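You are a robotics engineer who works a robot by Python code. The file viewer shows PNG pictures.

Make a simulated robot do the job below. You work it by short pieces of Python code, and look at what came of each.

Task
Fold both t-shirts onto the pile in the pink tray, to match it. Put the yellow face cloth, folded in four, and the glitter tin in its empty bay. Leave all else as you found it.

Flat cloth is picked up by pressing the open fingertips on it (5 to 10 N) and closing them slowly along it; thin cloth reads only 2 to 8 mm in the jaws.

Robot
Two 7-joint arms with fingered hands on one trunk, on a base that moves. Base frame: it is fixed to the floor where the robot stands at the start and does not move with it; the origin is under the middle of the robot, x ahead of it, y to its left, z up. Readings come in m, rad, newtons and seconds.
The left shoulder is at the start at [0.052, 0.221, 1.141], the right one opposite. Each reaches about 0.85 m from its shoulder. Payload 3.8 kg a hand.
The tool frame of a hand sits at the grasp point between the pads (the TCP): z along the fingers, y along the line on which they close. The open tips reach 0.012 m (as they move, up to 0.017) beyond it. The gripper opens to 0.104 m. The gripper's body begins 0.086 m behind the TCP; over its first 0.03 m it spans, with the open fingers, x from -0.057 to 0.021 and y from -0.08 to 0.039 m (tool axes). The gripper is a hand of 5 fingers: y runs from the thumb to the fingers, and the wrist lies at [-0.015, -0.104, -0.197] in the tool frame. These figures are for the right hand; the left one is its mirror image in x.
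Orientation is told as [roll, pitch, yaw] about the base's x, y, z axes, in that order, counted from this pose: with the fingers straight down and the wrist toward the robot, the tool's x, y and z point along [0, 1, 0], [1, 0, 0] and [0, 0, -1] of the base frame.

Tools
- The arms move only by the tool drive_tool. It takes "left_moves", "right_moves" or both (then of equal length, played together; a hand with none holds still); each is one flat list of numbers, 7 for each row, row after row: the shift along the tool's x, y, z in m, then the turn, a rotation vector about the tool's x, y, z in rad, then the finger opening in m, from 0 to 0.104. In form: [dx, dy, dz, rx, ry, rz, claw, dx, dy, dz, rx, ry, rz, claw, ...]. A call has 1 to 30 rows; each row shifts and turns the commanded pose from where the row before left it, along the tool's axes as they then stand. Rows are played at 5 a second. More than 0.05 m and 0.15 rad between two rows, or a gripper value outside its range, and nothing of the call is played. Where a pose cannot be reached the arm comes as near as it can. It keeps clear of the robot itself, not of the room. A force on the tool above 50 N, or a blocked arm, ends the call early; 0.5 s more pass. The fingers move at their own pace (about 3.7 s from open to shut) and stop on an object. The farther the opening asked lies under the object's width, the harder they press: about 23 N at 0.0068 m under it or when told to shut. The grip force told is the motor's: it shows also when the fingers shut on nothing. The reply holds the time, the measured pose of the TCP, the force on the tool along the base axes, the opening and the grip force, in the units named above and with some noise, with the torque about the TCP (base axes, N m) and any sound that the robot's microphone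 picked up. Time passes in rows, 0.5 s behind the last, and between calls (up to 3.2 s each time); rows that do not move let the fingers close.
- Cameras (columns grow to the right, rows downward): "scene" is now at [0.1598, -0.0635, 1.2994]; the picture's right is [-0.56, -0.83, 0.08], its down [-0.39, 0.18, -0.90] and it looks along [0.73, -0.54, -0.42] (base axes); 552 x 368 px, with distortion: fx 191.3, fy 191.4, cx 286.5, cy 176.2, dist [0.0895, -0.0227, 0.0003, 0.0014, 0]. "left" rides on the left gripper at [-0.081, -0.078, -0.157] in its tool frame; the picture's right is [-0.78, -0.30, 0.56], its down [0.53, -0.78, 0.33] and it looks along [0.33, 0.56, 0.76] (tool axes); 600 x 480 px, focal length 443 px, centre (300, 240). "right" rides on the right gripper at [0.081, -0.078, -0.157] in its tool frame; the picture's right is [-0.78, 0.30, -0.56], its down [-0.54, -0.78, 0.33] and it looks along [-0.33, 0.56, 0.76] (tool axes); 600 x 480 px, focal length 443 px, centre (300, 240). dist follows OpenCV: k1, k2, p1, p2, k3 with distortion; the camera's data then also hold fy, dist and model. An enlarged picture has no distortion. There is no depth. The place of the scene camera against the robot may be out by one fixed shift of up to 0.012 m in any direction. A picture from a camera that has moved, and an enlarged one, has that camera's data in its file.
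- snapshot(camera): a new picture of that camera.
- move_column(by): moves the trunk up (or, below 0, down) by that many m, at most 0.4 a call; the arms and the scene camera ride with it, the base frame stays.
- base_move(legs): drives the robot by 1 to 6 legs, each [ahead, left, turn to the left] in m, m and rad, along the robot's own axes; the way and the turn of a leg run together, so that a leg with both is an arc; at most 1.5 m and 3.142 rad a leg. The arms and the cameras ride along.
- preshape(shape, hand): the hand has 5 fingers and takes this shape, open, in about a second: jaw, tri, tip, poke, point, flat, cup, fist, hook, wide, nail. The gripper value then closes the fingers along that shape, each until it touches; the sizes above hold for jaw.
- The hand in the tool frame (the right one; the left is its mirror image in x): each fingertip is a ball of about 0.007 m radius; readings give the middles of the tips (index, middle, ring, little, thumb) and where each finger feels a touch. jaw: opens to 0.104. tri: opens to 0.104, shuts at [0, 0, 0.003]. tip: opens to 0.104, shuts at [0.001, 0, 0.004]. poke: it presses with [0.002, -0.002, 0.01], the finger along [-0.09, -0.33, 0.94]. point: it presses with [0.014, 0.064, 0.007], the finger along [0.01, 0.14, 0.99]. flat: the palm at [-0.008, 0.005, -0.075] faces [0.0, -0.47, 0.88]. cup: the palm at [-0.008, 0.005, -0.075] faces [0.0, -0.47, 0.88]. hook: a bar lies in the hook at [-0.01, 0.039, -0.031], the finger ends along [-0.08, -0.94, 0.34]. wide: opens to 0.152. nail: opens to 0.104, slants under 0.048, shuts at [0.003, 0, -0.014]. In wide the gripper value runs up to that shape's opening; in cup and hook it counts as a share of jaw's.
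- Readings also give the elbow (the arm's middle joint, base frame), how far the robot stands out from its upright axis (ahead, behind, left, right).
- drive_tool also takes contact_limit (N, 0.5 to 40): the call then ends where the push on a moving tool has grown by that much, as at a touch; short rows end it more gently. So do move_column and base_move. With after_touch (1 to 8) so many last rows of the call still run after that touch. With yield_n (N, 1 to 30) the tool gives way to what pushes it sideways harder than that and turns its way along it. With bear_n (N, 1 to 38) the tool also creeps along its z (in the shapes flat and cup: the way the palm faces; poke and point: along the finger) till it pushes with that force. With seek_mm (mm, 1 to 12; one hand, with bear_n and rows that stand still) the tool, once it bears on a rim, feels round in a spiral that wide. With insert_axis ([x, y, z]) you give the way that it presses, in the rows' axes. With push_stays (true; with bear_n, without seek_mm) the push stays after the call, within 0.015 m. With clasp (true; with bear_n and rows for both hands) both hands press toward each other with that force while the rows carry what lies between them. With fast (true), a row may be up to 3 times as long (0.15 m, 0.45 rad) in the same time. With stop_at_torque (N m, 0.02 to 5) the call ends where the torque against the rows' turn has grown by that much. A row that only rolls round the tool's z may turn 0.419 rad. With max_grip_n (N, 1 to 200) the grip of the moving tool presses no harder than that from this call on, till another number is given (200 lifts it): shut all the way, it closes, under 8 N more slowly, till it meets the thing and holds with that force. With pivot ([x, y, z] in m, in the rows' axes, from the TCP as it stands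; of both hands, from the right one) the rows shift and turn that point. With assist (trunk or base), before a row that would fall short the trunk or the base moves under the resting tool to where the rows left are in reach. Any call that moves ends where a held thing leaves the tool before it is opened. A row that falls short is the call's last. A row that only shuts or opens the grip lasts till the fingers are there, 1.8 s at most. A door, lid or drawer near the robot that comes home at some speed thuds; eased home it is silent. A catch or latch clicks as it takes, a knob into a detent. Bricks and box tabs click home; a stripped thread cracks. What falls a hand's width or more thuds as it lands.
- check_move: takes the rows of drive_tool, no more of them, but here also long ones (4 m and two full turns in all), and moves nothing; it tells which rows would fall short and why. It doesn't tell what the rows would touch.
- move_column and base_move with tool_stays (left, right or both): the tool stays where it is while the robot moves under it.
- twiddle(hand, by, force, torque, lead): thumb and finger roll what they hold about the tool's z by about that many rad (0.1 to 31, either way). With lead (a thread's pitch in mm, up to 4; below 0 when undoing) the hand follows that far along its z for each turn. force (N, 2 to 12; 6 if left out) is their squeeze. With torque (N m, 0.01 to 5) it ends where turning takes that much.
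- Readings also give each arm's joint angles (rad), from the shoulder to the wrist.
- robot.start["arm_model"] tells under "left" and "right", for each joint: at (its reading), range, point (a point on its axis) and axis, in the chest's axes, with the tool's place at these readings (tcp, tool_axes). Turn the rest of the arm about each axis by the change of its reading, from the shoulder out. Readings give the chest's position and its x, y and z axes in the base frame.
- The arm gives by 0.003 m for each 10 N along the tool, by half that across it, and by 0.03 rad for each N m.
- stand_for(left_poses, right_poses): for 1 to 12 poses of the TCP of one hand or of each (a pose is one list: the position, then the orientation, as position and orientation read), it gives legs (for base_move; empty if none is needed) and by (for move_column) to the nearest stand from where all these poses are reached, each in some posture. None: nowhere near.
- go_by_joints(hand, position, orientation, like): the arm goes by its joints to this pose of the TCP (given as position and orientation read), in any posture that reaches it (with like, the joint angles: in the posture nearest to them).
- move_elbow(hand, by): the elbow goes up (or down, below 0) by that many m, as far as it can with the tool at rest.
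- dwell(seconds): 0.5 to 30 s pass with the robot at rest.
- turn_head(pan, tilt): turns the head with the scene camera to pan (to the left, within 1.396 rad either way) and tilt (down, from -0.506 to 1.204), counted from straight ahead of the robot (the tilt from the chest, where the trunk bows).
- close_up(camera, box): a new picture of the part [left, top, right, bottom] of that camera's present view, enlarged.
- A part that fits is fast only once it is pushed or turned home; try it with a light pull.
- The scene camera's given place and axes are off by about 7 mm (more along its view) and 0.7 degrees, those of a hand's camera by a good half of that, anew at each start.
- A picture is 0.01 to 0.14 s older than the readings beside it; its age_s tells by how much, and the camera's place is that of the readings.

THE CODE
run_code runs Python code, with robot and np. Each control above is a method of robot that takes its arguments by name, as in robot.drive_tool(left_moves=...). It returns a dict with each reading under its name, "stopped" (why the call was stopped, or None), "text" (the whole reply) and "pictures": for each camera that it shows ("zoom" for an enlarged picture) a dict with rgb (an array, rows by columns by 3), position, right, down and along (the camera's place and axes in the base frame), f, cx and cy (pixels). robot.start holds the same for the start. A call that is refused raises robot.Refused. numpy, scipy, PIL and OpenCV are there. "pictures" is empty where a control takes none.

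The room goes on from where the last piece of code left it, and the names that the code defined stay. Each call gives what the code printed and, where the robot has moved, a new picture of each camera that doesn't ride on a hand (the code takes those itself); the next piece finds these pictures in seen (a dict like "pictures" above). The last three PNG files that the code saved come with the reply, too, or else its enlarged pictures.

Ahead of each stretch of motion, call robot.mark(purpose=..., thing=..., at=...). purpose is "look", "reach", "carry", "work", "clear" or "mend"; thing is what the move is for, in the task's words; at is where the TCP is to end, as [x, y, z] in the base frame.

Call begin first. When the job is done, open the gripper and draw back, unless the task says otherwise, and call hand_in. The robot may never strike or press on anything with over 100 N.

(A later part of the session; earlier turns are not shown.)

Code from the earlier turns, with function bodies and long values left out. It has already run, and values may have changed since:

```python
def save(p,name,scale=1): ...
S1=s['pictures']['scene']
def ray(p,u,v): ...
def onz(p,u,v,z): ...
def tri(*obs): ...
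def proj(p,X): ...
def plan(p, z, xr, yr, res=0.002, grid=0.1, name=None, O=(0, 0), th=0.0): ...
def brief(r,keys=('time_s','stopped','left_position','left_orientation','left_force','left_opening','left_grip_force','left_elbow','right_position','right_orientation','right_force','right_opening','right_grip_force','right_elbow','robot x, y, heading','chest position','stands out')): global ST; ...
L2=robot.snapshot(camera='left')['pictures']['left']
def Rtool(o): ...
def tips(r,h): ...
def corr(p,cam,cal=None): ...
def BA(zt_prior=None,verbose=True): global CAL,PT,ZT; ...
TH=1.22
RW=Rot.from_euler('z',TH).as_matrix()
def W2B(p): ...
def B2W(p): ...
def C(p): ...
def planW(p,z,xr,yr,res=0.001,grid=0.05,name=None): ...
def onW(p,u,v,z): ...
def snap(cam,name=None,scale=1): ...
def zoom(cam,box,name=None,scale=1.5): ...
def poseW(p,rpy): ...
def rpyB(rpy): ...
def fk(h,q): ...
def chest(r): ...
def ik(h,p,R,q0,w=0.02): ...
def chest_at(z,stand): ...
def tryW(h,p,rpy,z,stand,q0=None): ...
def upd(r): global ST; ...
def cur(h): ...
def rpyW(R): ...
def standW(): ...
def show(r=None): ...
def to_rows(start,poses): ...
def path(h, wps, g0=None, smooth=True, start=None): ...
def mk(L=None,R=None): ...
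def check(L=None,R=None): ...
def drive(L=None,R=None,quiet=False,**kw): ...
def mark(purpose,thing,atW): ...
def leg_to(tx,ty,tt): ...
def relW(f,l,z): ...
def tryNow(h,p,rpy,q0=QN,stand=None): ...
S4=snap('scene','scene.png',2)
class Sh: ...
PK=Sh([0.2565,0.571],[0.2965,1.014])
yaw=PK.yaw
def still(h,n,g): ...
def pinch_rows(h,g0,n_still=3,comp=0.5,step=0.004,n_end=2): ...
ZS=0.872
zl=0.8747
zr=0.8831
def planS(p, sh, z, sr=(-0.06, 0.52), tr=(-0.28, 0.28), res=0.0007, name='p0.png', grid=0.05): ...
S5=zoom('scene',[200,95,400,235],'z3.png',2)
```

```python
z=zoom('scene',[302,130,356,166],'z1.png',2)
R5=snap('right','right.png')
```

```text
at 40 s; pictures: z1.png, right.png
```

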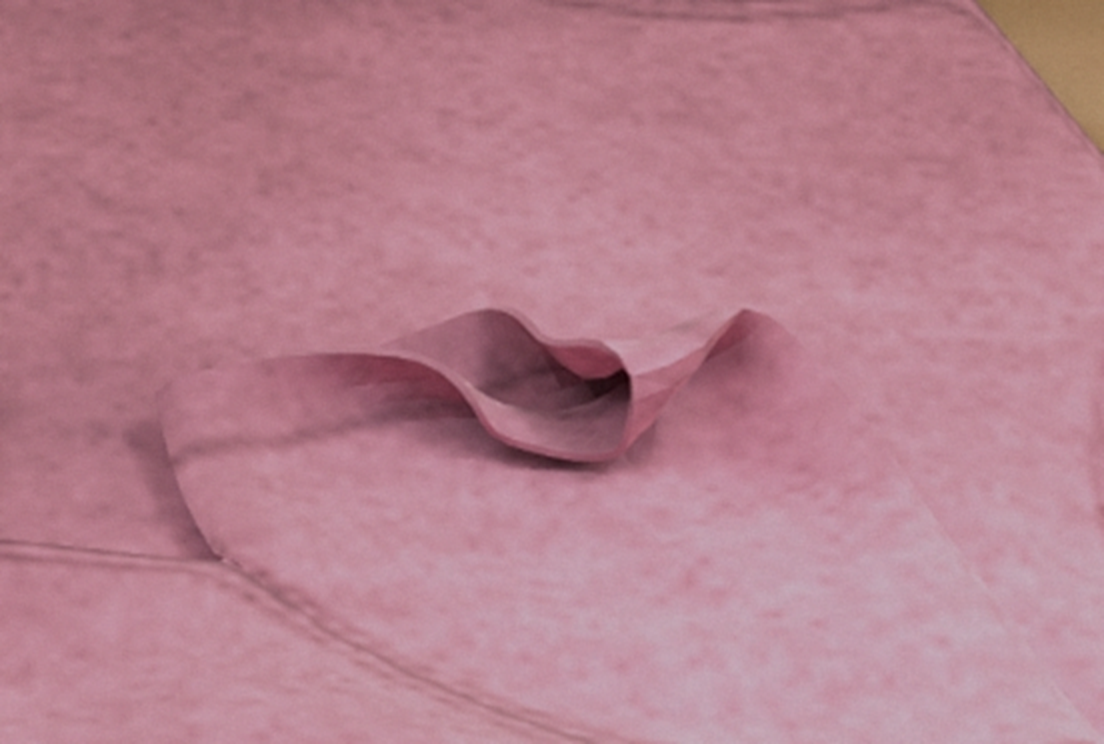

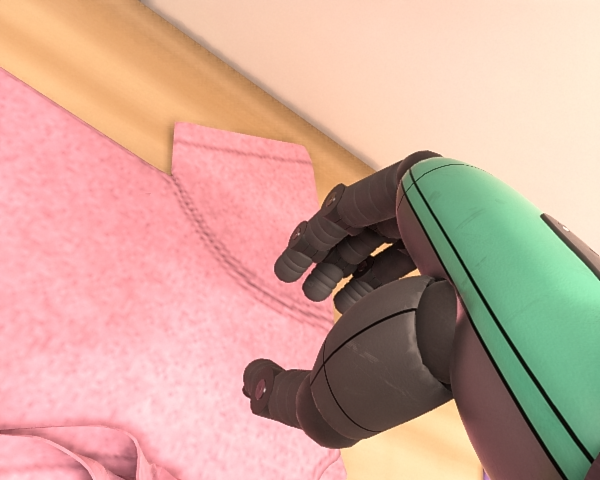

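```python
mark('work','pink t-shirt, smooth the sleeve',PK.P(0.135,0.12,0.94))
drive(R=path('right',[(4,PK.P(0.135,-0.04,0.925),None,0.02),(3,PK.P(0.135,-0.055,0.894),None,0.02),(4,PK.P(0.135,0.0,0.892),None,0.02),(4,PK.P(0.135,0.07,0.893),None,0.02),(4,PK.P(0.135,0.125,0.95),None,0.032)]))
S5=zoom('scene',[200,95,400,235],'z3.png',2)
```

```text
t 44.7 stopped None stand [-0.3206  0.8642 -0.027 ] chest z 1.2479
  left [0.3232 0.9771 0.9595] rpy [ 0.003  0.002 -0.093] F [-0.2 -0.1 -0.1] open 0.0352 grip 0.1 elb [-0.06  1.14  1.07]
  right [0.394  0.6937 0.9493] rpy [-0.003  0.002 -0.092] F [-0.   0.1  0. ] open 0.0329 grip 0.1 elb [-0.03  0.61  1.14]
  | right joints allow a turn about the tool's z of: [0.524, -0.524]
at 45 s; pictures: scene, z3.png
```

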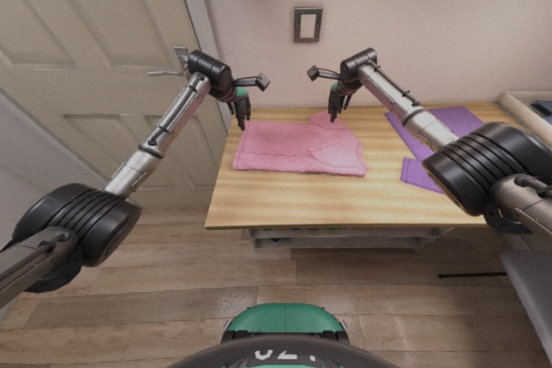

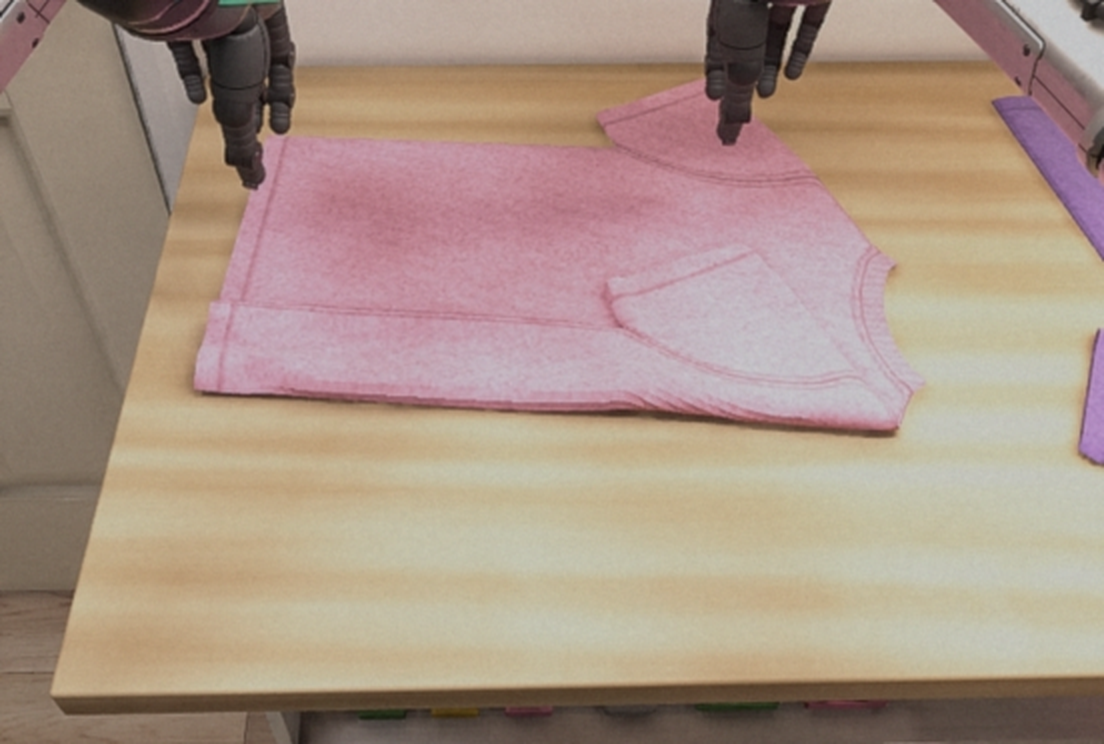

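```python
o,d=ray(C(S4),286,336); print('body within',(B2W(o)+(d@RW)*(0.86-o[2])/d[2])[0]-standW()[0])
gl=PK.P(0.41,0.131,0.885); gr=PK.P(0.135,0.217,0.892); print(gl,gr)
for sx in(-0.235,-0.22):
    for h,p in(('left',gl),('right',gr),('right',PK.P(0.135,-0.06,0.9))):
        print(sx,h,tryNow(h,p-[0,0,0.01],[0,0,yaw],stand=(sx,0.865,-0.027)))
```

```text
body within 0.11688134115298177
[0.4238 0.9676 0.885 ] [0.4848 0.6859 0.892 ]
-0.235 left (array([ 0.9499,  0.3249, -0.8994,  1.0982,  0.4982, -1.0325,  0.5682]), np.float64(3.695225879482381e-05), np.float64(0.0001533168061262023), array([0.033 , 1.1509, 1.0836]))
-0.235 right (array([ 1.1961,  0.0809, -0.8329,  0.4267,  0.537 , -0.8282,  0.4046]), np.float64(0.00024866026198541496), np.float64(0.0009924163256288762), array([0.0592, 0.6346, 1.1432]))
-0.235 right (array([ 0.5188,  0.7821, -0.8698,  2.0983,  0.305 , -1.3954,  1.0517]), np.float64(6.4926187507428334e-06), np.float64(4.3779877175706964e-05), array([-0.1035,  0.4512,  1.0555]))
-0.22 left (array([ 0.9134,  0.3667, -0.9023,  1.1963,  0.4844, -1.0645,  0.6067]), np.float64(2.9487428505168103e-05), np.float64(0.00012281750389338947), array([0.0397, 1.1629, 1.0772]))
-0.22 right (array([ 1.1084,  0.1876, -0.8598,  0.6799,  0.5132, -0.9212,  0.4975]), np.float64(9.883492808110105e-05), np.float64(0.00039482991041266206), array([0.0614, 0.6043, 1.1199]))
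-0.22 right (array([ 0.49  ,  0.8093, -0.872 ,  2.15  ,  0.2906, -1.4065,  1.0769]), np.float64(7.856396240359516e-06), np.float64(5.103378699851182e-05), array([-0.0965,  0.4455,  1.0569]))
at 45 s; pictures: none, as the robot has not moved
```

```python
X,e=tri((C(S1),544/2,137/2),(C(S4),616/2,49/2),(C(L2),120,37)); print(B2W(X),e)
ZH=zoom('scene',[315,40,385,130],'z1.png',1.5)
# outer side of the right fingers, from the hand camera and the head
print(ST['right_fingertips'])
```

```text
[0.5492 0.7744 1.1451] [0.0010272213667896382, 0.0020740236513777824, 0.0011293163113953004]
[[0.006, 0.0226, 0.0041], [-0.011, 0.0233, 0.0038], [-0.0267, 0.0227, 0.0007], [-0.0425, 0.025, -0.0122], [0.0005, -0.024, 0.0032]]
at 45 s; pictures: z1.png
```

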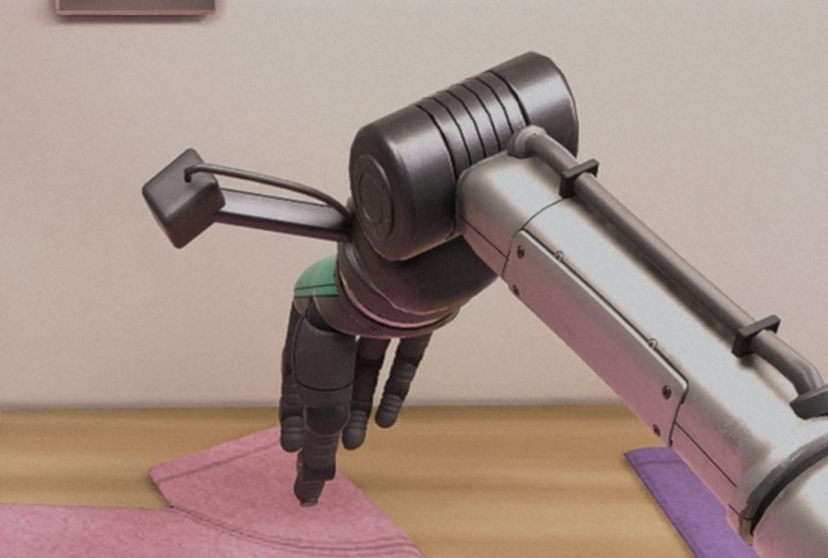

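```python
mark('reach','pink t-shirt, far side',gr)
upd(robot.base_move(legs=[[0.09,0,0]])); show()
gl=PK.P(0.41,0.131,0.885); gr=PK.P(0.135,0.215,0.893)
drive(L=path('left',[(3,gl+[0,0,0.02],[0,0,yaw],0.032),(2,gl,None,None)]),R=path('right',[(3,gr+[0,0,0.02],[0,0,yaw],0.032),(2,gr,None,None)]))
L5=snap('left','left.png'); R5=snap('right','right.png')
S5=zoom('scene',[190,110,410,256],'z3.png',2)
```

```text
t 46.6 stopped None stand [-0.2317  0.8601 -0.036 ] chest z 1.2481
  left [0.4131 0.9742 0.9585] rpy [ 0.003  0.004 -0.093] F [-0.2 -0.3  0.2] open 0.0352 grip 0.0 elb [0.03 1.14 1.07]
  right [0.4837 0.6913 0.9483] rpy [-0.003  0.002 -0.092] F [0.1 0.4 0. ] open 0.0329 grip 0.0 elb [0.06 0.6  1.14]
t 48.1 stopped None stand [-0.2318  0.86   -0.036 ] chest z 1.248
  left [0.4234 0.9681 0.8855] rpy [ 0.003  0.002 -0.093] F [-0.1 -0.3  0.1] open 0.0329 grip 0.1 elb [0.02 1.12 1.06]
  right [0.4816 0.6864 0.8939] rpy [-0.003  0.    -0.092] F [-0.2 -0.2 -0.1] open 0.0329 grip 0.0 elb [0.06 0.62 1.13]
  | left joints allow a turn about the tool's z of: [1.047, -1.222] | right joints allow a turn about the tool's z of: [0.349, -0.349]
at 48 s; pictures: scene, left.png, right.png, z3.png
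```

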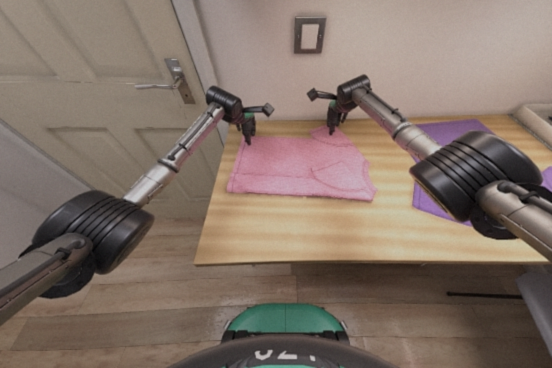

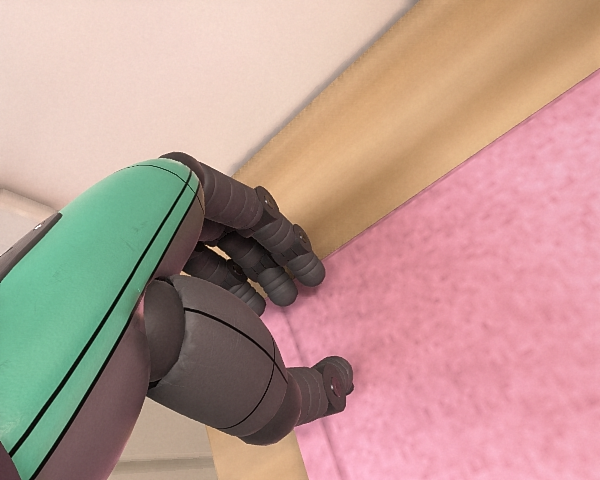

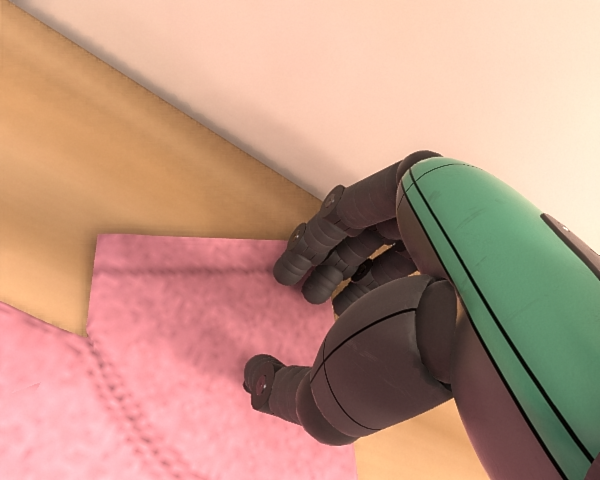

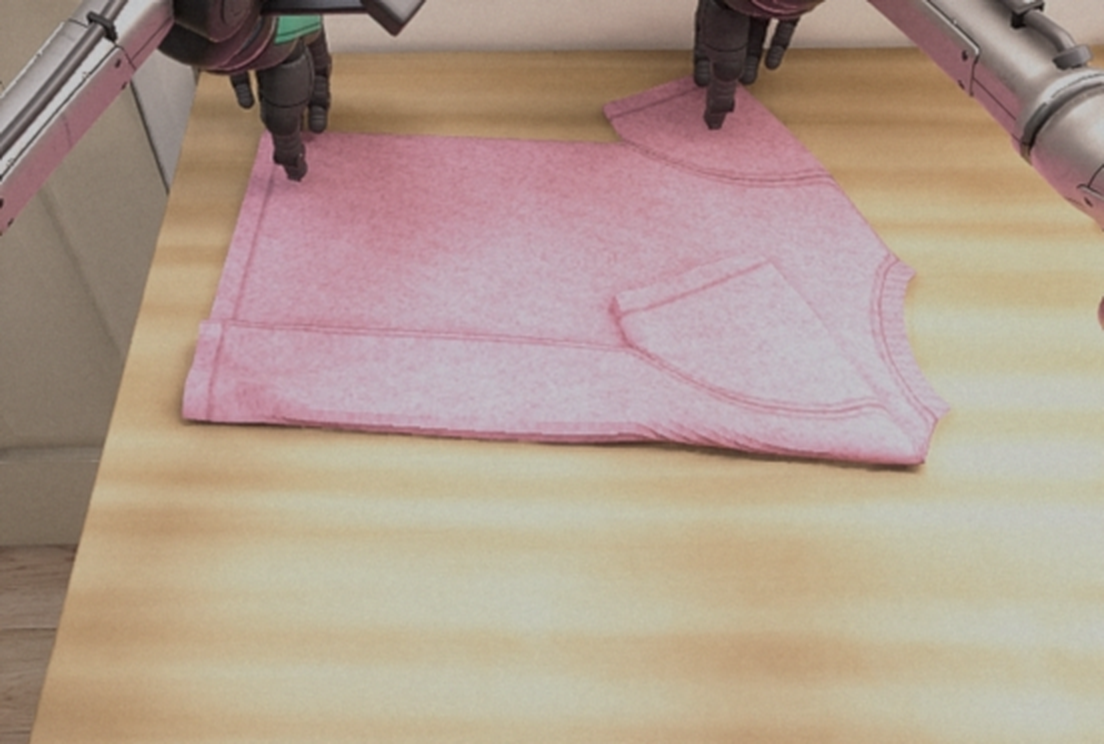

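```python
mark('work','pink t-shirt, fold the far side in',PK.P(0.135,-0.02,0.905))
drive(L=pinch_rows('left',0.032,7,comp=-0.55),R=pinch_rows('right',0.032,7,comp=-0.55),bear_n=7)
for h in('left','right'): print(ST[h+'_fingertips'],PK.inv(cur(h)[0]))
L5=snap('left','left.png'); R5=snap('right','right.png')
S5=zoom('scene',[190,110,410,256])
planS(S5,PK,0.877)
```

```text
t 52.0 stopped None stand [-0.2318  0.86   -0.034 ] chest z 1.248
  left [0.4084 0.9682 0.8743] rpy [-0.004 -0.014 -0.093] F [ 1.6 -0.5  8.2] open 0.0048 grip 23.1 elb [0.01 1.13 1.04]
  right [0.4666 0.6886 0.8869] rpy [ 0.002 -0.011 -0.092] F [ 1.5 -1.   7.9] open 0.0026 grip 23.0 elb [0.04 0.6  1.11]
  | left_mean force: [0.69, 1.81, 7.89] | right_mean force: [0.77, 1.28, 7.84] | left joints allow a turn about the tool's z of: [1.222, -1.222] | right joints allow a turn about the tool's z of: [0.524, -0.524]
[[-0.0065, 0.0129, 0.0039], [0.0108, 0.0055, 0.0029], [0.027, 0.0044, 0.0003], [0.0434, 0.0067, -0.0119], [-0.0033, 0.0018, -0.0016]] [0.4093 0.1156]
[[0.0074, 0.0092, 0.0037], [-0.0106, 0.0068, 0.0029], [-0.0267, 0.0031, 0.0005], [-0.0436, 0.005, -0.0119], [0.0004, 0.0022, -0.0012]] [0.136  0.1987]
at 53 s; pictures: scene, left.png, right.png, p0.png
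```

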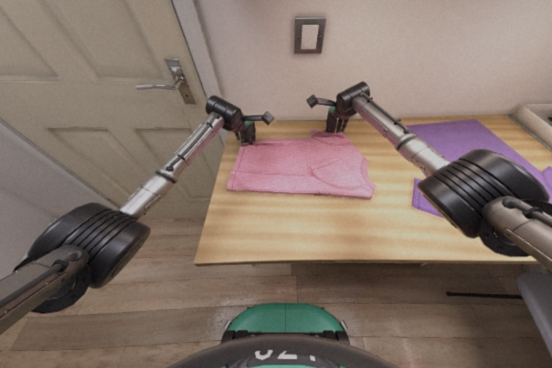

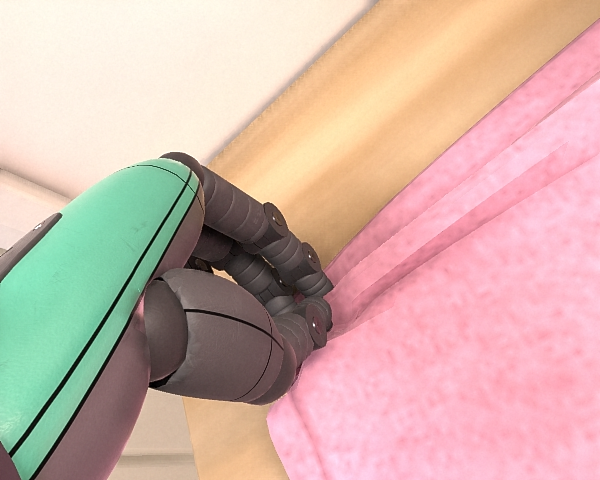

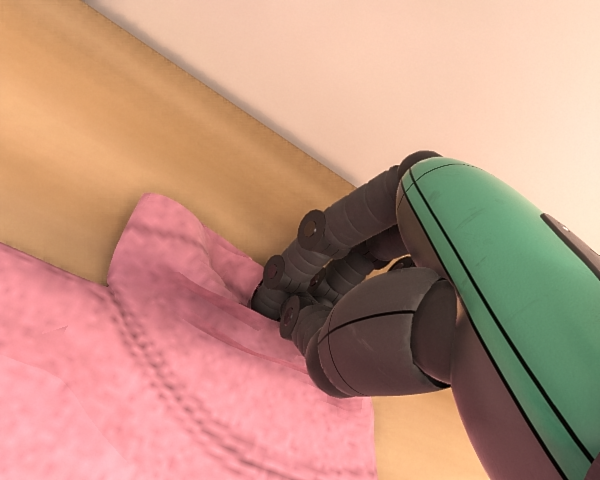

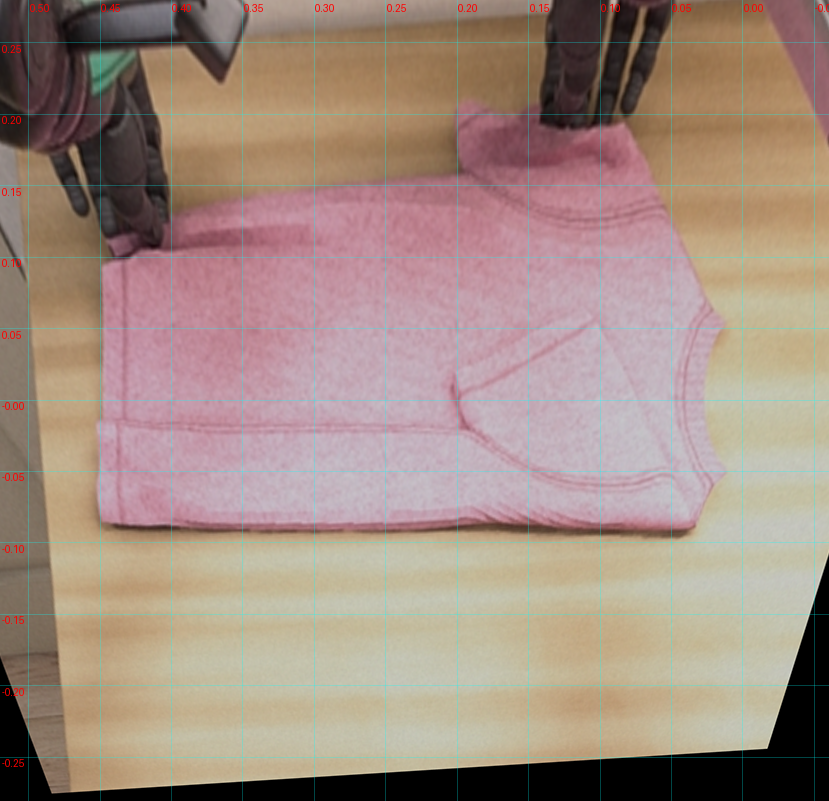

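```python
zl=0.8743; zr=0.886
drive(L=path('left',[(3,PK.P(0.41,0.112,zl+0.018),[0,0,yaw],0),(4,PK.P(0.41,0.088,zl+0.035),None,0)],g0=0),
      R=path('right',[(3,PK.P(0.135,0.182,zr+0.04),[0,0,yaw],0),(4,PK.P(0.135,0.10,zr+0.08),None,0)],g0=0))
L5=snap('left','left.png'); R5=snap('right','right.png')
S5=zoom('scene',[190,100,410,246],'z3.png',2)
```

```text
t 56.8 stopped stopped in row 4 (right hand): the held thing left the tool; the commanded pose is now the measured one stand [-0.2318  0.86   -0.036 ] chest z 1.2483
  left [0.4037 0.9702 0.8862] rpy [ 0.002  0.009 -0.087] F [-0.3 -0.  -0.2] open 0.0015 grip 23.1 elb [0.01 1.13 1.04]
  right [0.4493 0.6877 0.9216] rpy [-0.004  0.005 -0.085] F [-0.1  0.3 -0.1] open 0.0 grip 22.9 elb [0.04 0.57 1.1 ]
  | left joints allow a turn about the tool's z of: [1.222, -1.222] | right joints allow a turn about the tool's z of: [0.873, -0.873] | stopped in row 4 (right hand): the held thing left the tool; the commanded pose is now the measured one
at 57 s; pictures: scene, left.png, right.png, z3.png
```

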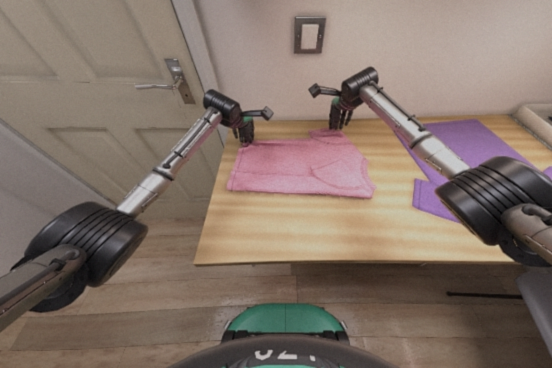

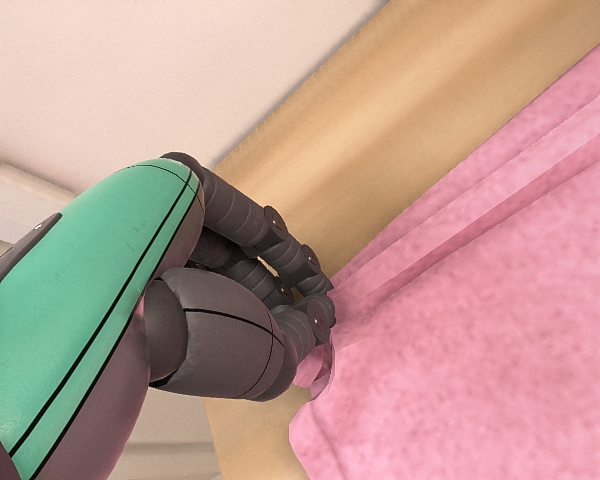

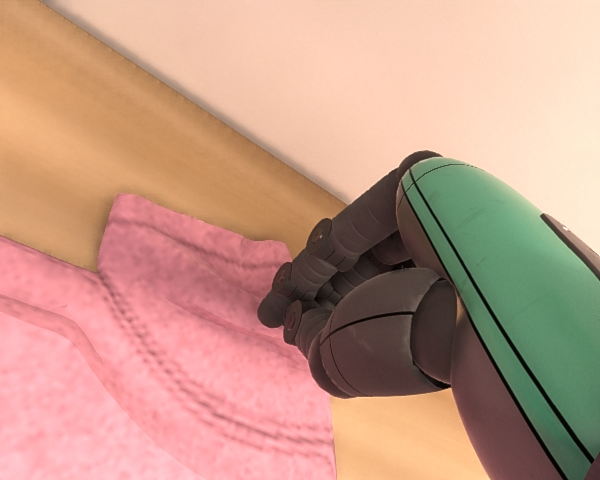

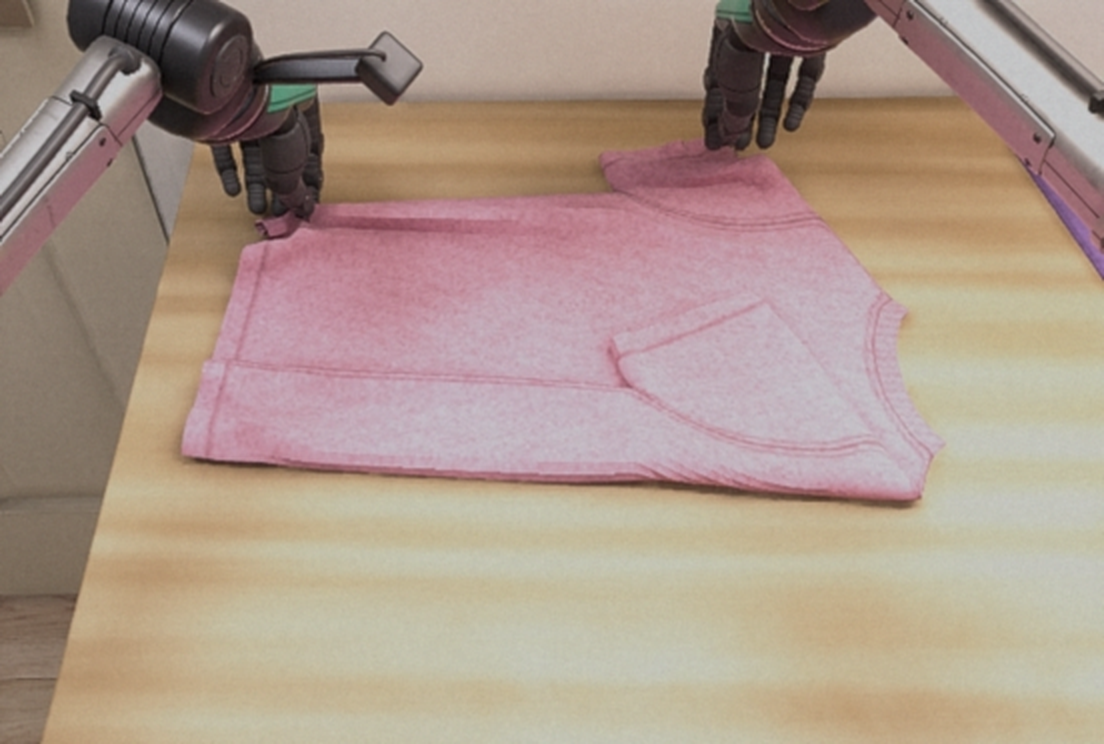

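```python
z=zoom('left',[250,250,430,420],'z1.png',1.5)
z=zoom('scene',[305,108,365,150],'z2.png',2)
I=planS(R5,PK,0.88,(0.0,0.26),(0.08,0.28),0.0003,'p0.png',0.02)
print(ST['left_fingertips'],ST['right_fingertips'])
```

```text
[[-0.0061, 0.0128, 0.0047], [0.0111, 0.0006, 0.0003], [0.0273, 0.0022, -0.0002], [0.0437, 0.0049, -0.0117], [-0.0038, 0.0016, -0.0008]] [[0.0038, 0.0014, 0.0016], [-0.0119, 0.0063, 0.003], [-0.0281, 0.0019, 0.0009], [-0.0431, 0.0026, -0.0123], [-0.0038, 0.0047, -0.0023]]
at 61 s; pictures: z1.png, z2.png, p0.png
```

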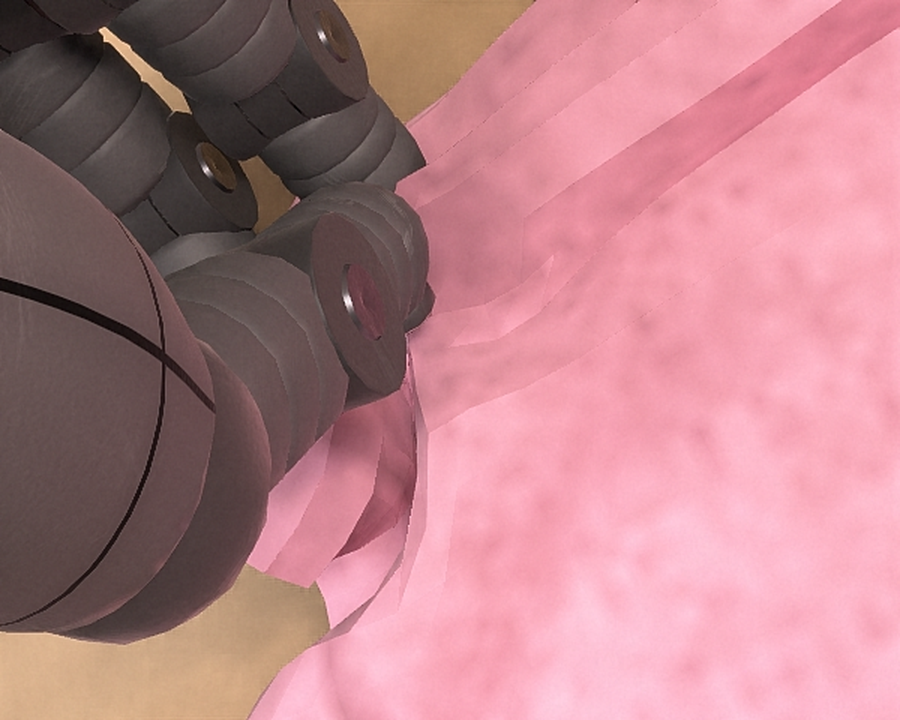

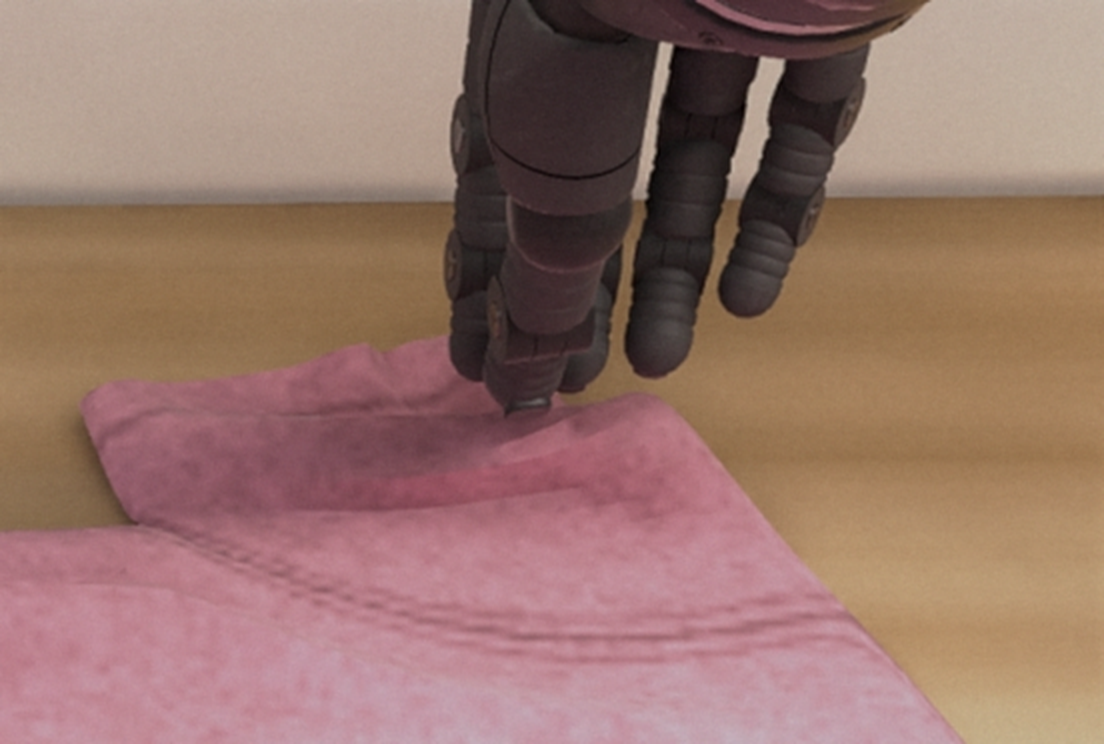

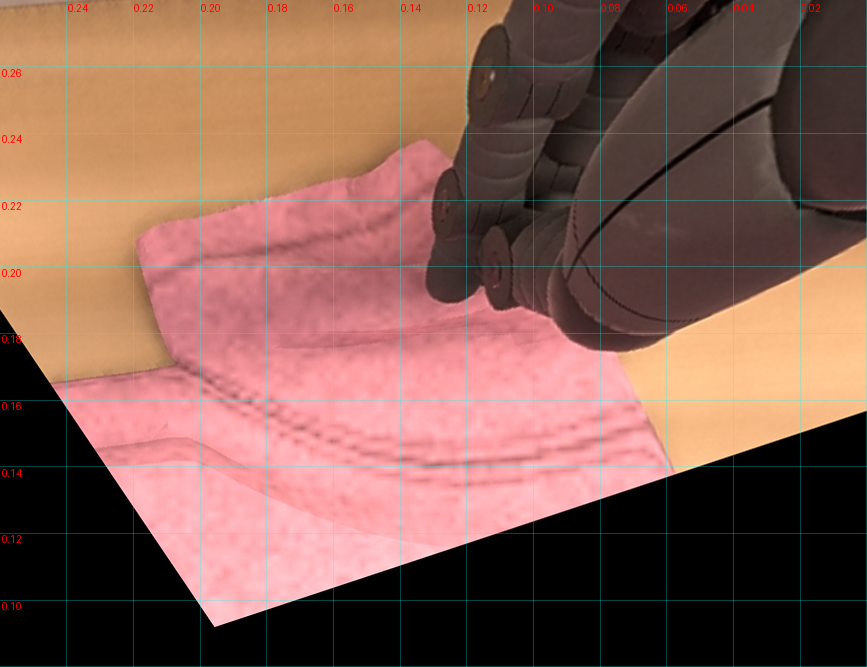

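```python
gr=PK.P(0.14,0.197,0.895)
mark('mend','pink t-shirt, far sleeve',gr)
drive(R=path('right',[(5,gr+[0,0,0.022],[0,0,yaw],0.03),(3,gr+[0,0,0.012],None,0.046),(2,gr,None,0.046)],g0=0))
drive(R=pinch_rows('right',0.046,6,comp=-0.2),bear_n=7)
print(ST['right_fingertips'],PK.inv(cur('right')[0]))
R5=snap('right','right.png')
z=zoom('right',[120,170,380,400],'z2.png',1.5)
S5=zoom('scene',[190,100,410,246],'z3.png',2)
```

```text
t 63.8 stopped None stand [-0.2318  0.86   -0.036 ] chest z 1.2483
  left [0.4041 0.9703 0.8859] rpy [ 0.002  0.009 -0.087] F [-0.3 -0.3  0.1] open 0.0015 grip 23.1 elb [0.01 1.13 1.04]
  right [0.4654 0.693  0.8945] rpy [-0.004  0.002 -0.092] F [0.1 0.  0.1] open 0.0448 grip 0.0 elb [0.04 0.6  1.11]
  | right joints allow a turn about the tool's z of: [0.698, -0.698]
t 68.5 stopped None stand [-0.2318  0.86   -0.036 ] chest z 1.2483
  left [0.4034 0.9702 0.8864] rpy [ 0.002  0.009 -0.087] F [-0.2 -0.1  0.2] open 0.0015 grip 22.9 elb [0.01 1.13 1.04]
  right [0.4583 0.6933 0.8868] rpy [ 0.    -0.009 -0.094] F [ 1.3 -1.7  7.9] open 0.0081 grip 22.9 elb [0.04 0.59 1.1 ]
  | left_mean force: [-0.02, -0.11, 0.17] | right_mean force: [1.37, 0.7, 7.66] | right joints allow a turn about the tool's z of: [0.698, -0.698]
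[[0.0076, 0.0131, 0.0045], [-0.0113, 0.011, 0.0031], [-0.0276, 0.0082, -0.0006], [-0.0417, 0.0099, -0.0122], [0.0018, -0.001, 0.0004]] [0.1399 0.1899]
at 69 s; pictures: scene, right.png, z2.png, z3.png
```

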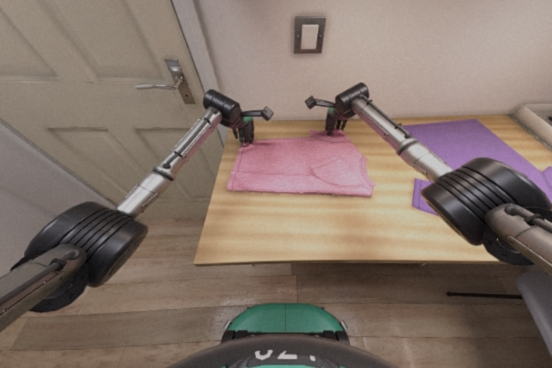

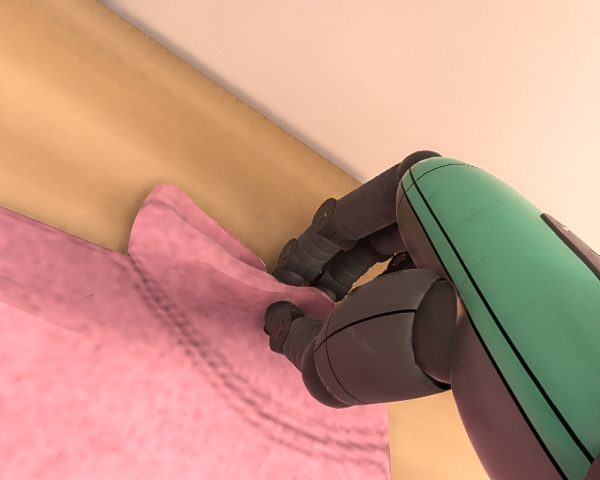

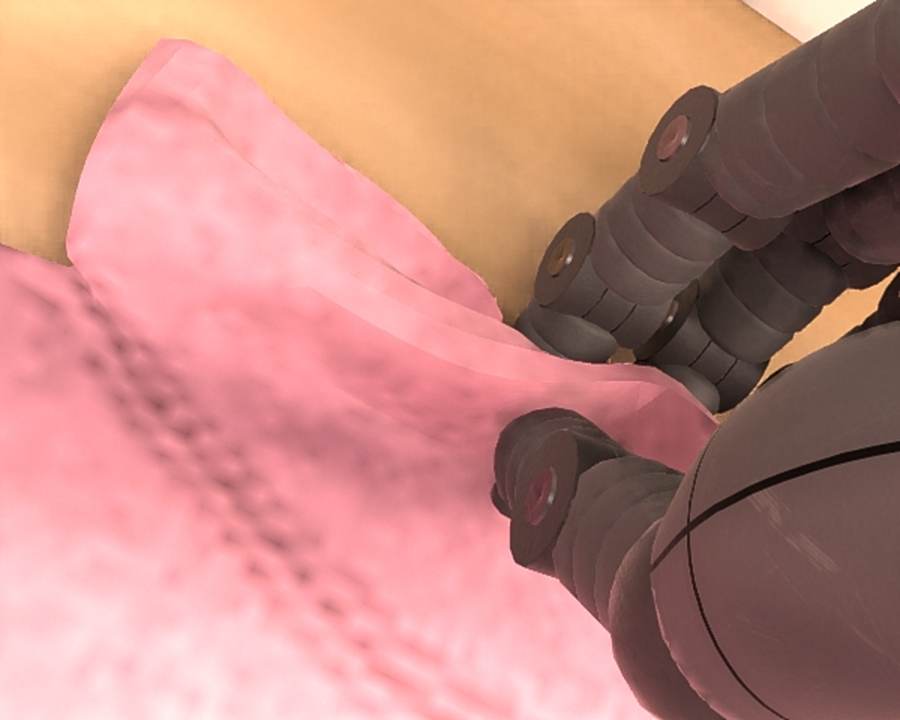

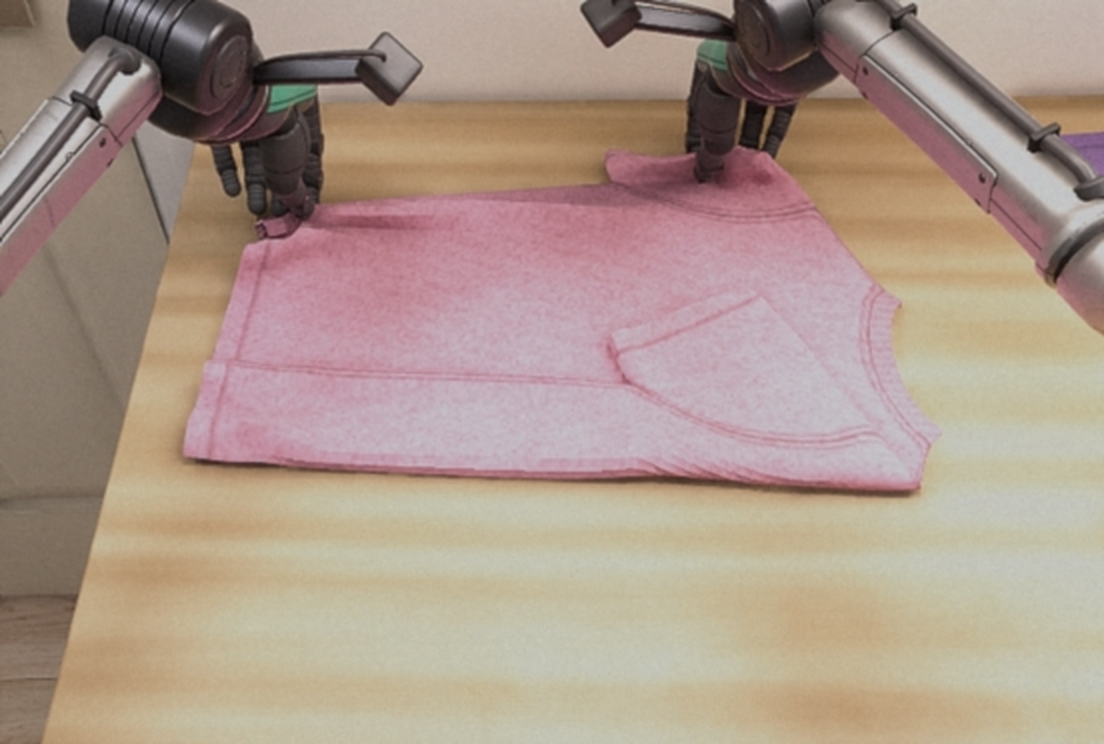

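```python
mark('work','pink t-shirt, fold the far side in',PK.P(0.135,0.0,0.905))
drive(L=path('left',[(3,PK.P(0.41,0.106,zl+0.022),[0,0,yaw],0),(4,PK.P(0.41,0.085,zl+0.033),None,0)],g0=0),
      R=path('right',[(3,PK.P(0.14,0.175,zr+0.04),[0,0,yaw],0),(4,PK.P(0.138,0.10,zr+0.075),None,0)],g0=0))
L5=snap('left','left.png'); R5=snap('right','right.png')
S5=zoom('scene',[190,100,410,246],'z3.png',2)
```

```text
t 71.1 stopped None stand [-0.2318  0.86   -0.034 ] chest z 1.2481
  left [0.379  0.9721 0.9066] rpy [ 0.003  0.    -0.087] F [ 0.2 -0.3 -0.3] open 0.0015 grip 22.9 elb [-0.01  1.15  1.03]
  right [0.3678 0.6993 0.9568] rpy [-0.004  0.007 -0.085] F [ 0.3  0.  -0.1] open 0.0081 grip 23.1 elb [-0.01  0.52  1.07]
  | left joints allow a turn about the tool's z of: [1.571, -1.571] | right joints allow a turn about the tool's z of: [1.571, -1.745]
at 72 s; pictures: scene, left.png, right.png, z3.png
```

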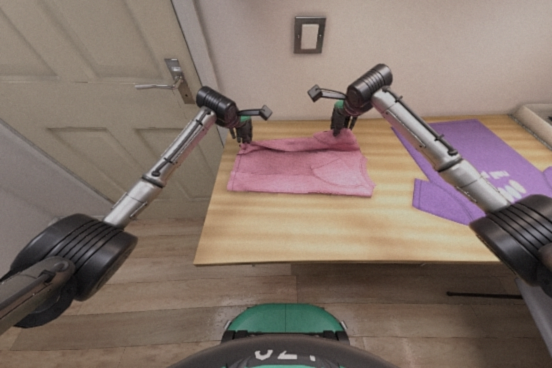

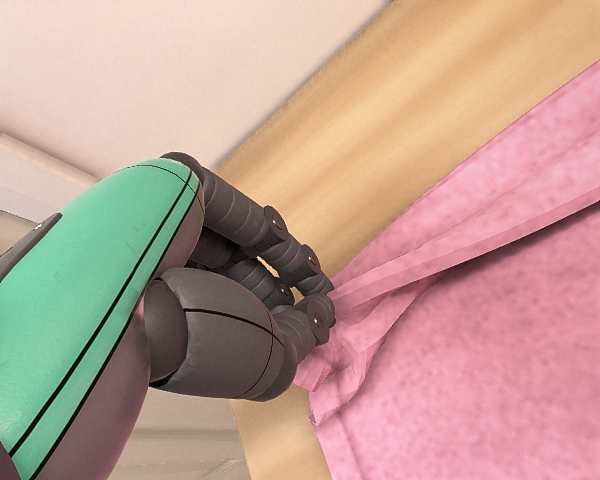

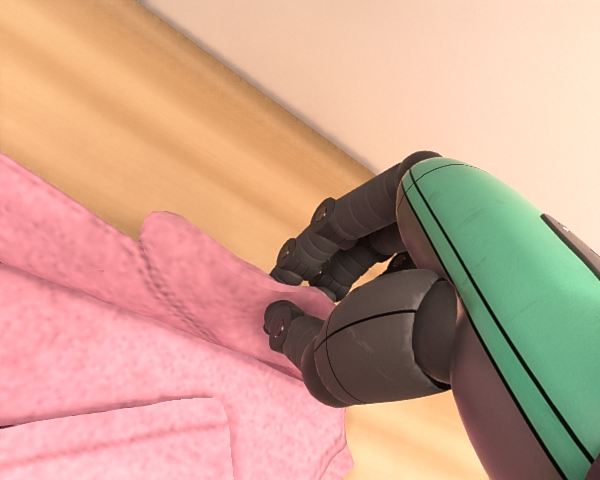

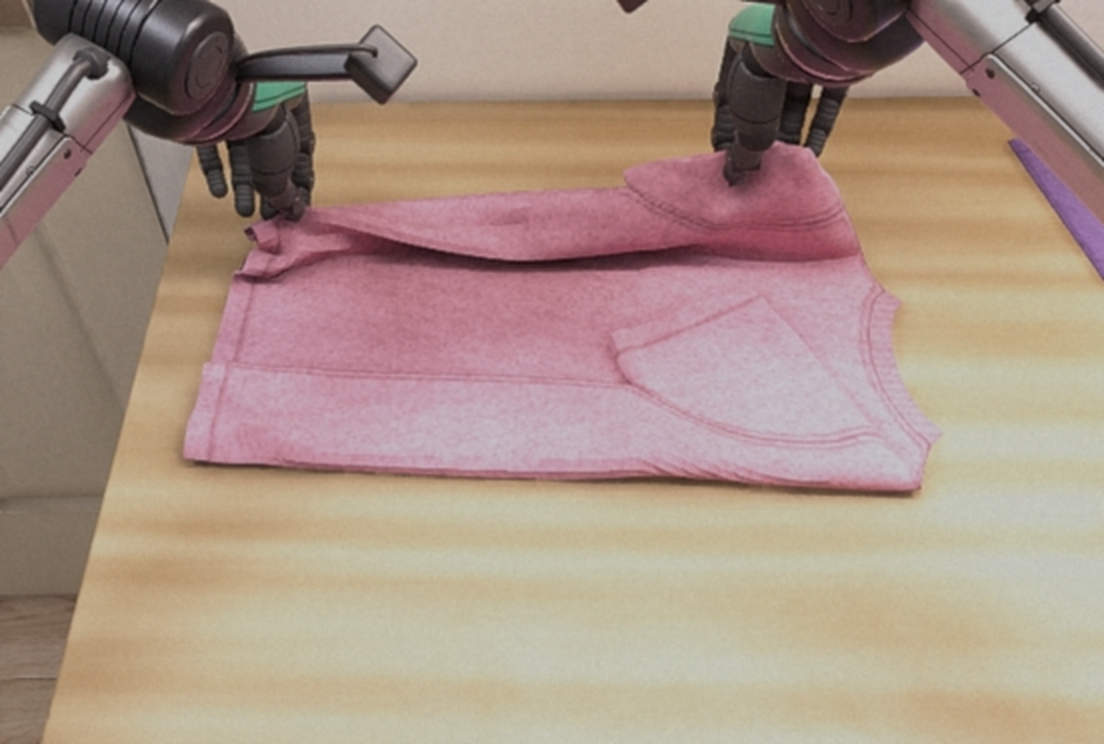

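```python
z=zoom('left',[260,200,520,440],'z1.png',1.5)
z=zoom('scene',[228,125,300,173],'z2.png',2)
z=zoom('scene',[290,120,372,174],'z3.png',2)
```

```text
at 76 s; pictures: z1.png, z2.png, z3.png
```

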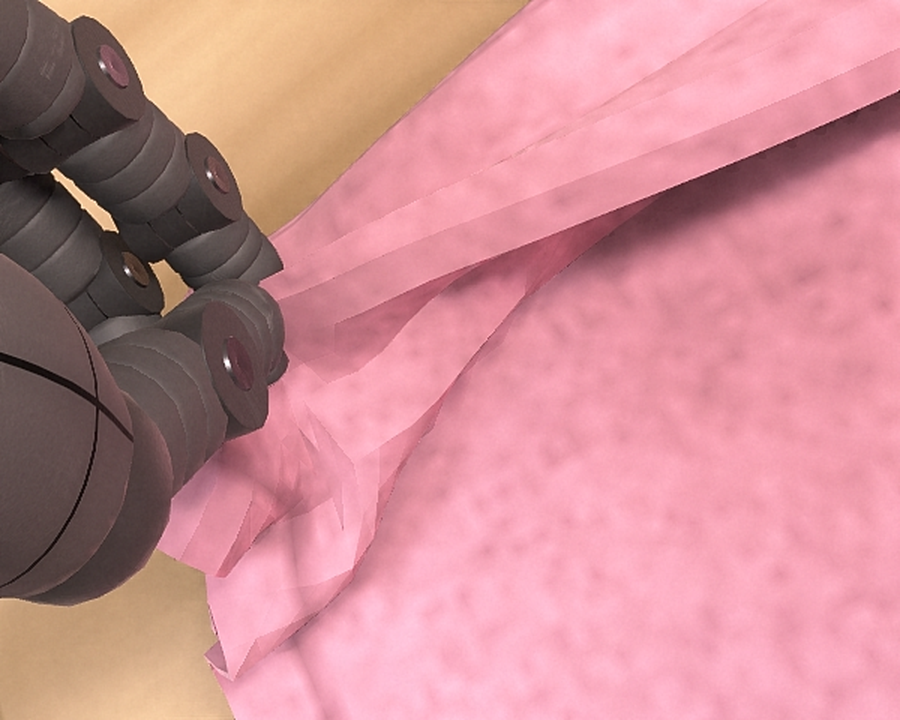

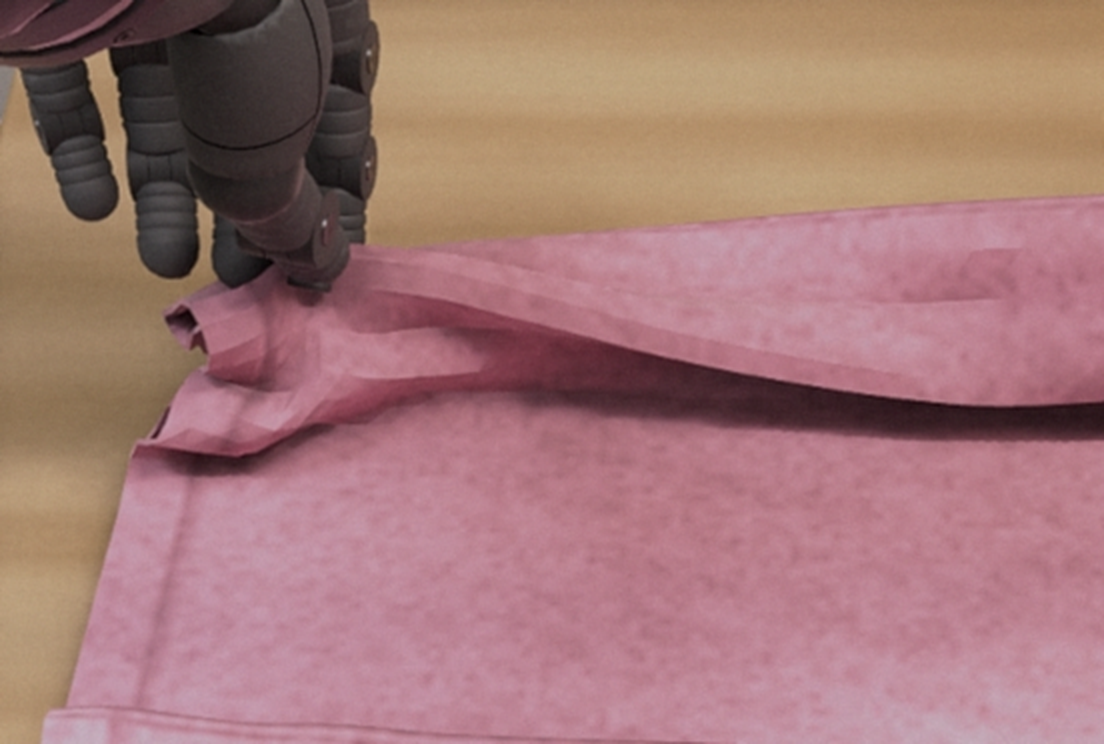

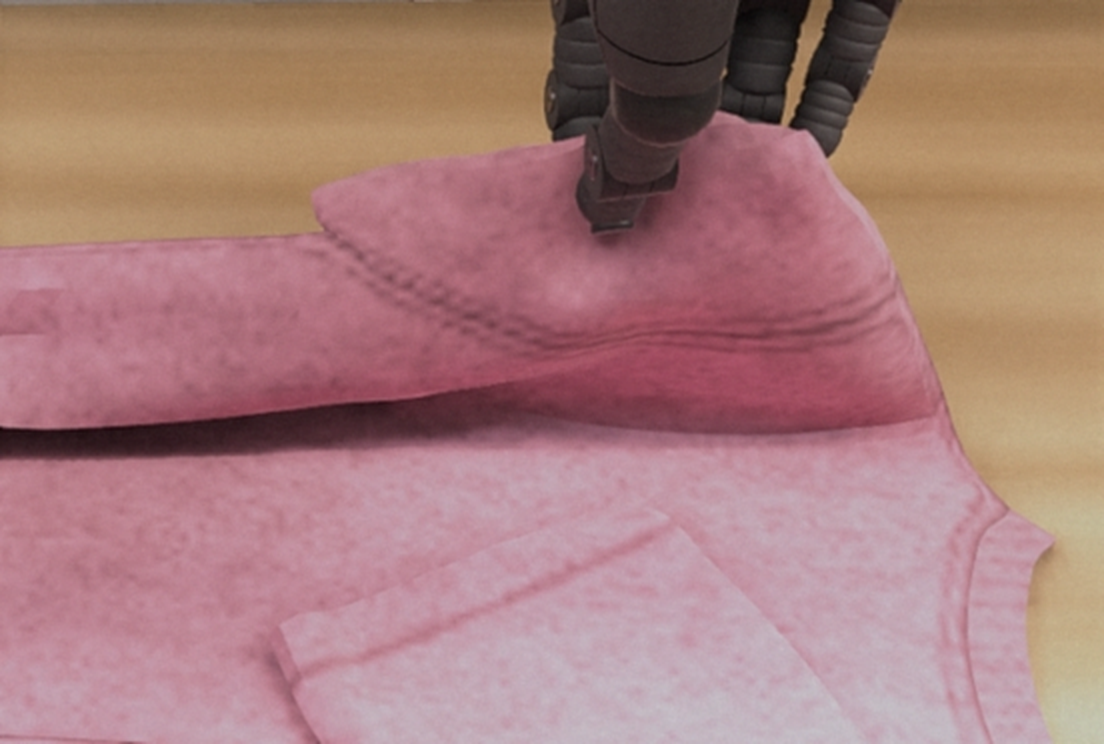

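```python
drive(L=path('left',[(6,PK.P(0.412,0.102,zl+0.082),None,0)],g0=0),
      R=path('right',[(6,PK.P(0.134,0.112,zr+0.112),None,0)],g0=0))
L5=snap('left','left.png'); R5=snap('right','right.png')
S5=zoom('scene',[190,80,410,226],'z3.png',2)
```

```text
t 80.8 stopped None stand [-0.2318  0.86   -0.034 ] chest z 1.2486
  left [0.3943 0.972  0.9566] rpy [ 0.001  0.002 -0.087] F [-0.4 -0.4  0. ] open 0.0015 grip 23.0 elb [0.01 1.14 1.05]
  right [0.381  0.6941 0.9981] rpy [-0.004  0.007 -0.084] F [ 0.2  0.2 -0.2] open 0.0081 grip 23.4 elb [0.01 0.53 1.09]
  | left joints allow a turn about the tool's z of: [1.396, -1.571] | right joints allow a turn about the tool's z of: [1.571, -1.571]
at 81 s; pictures: scene, left.png, right.png, z3.png
```

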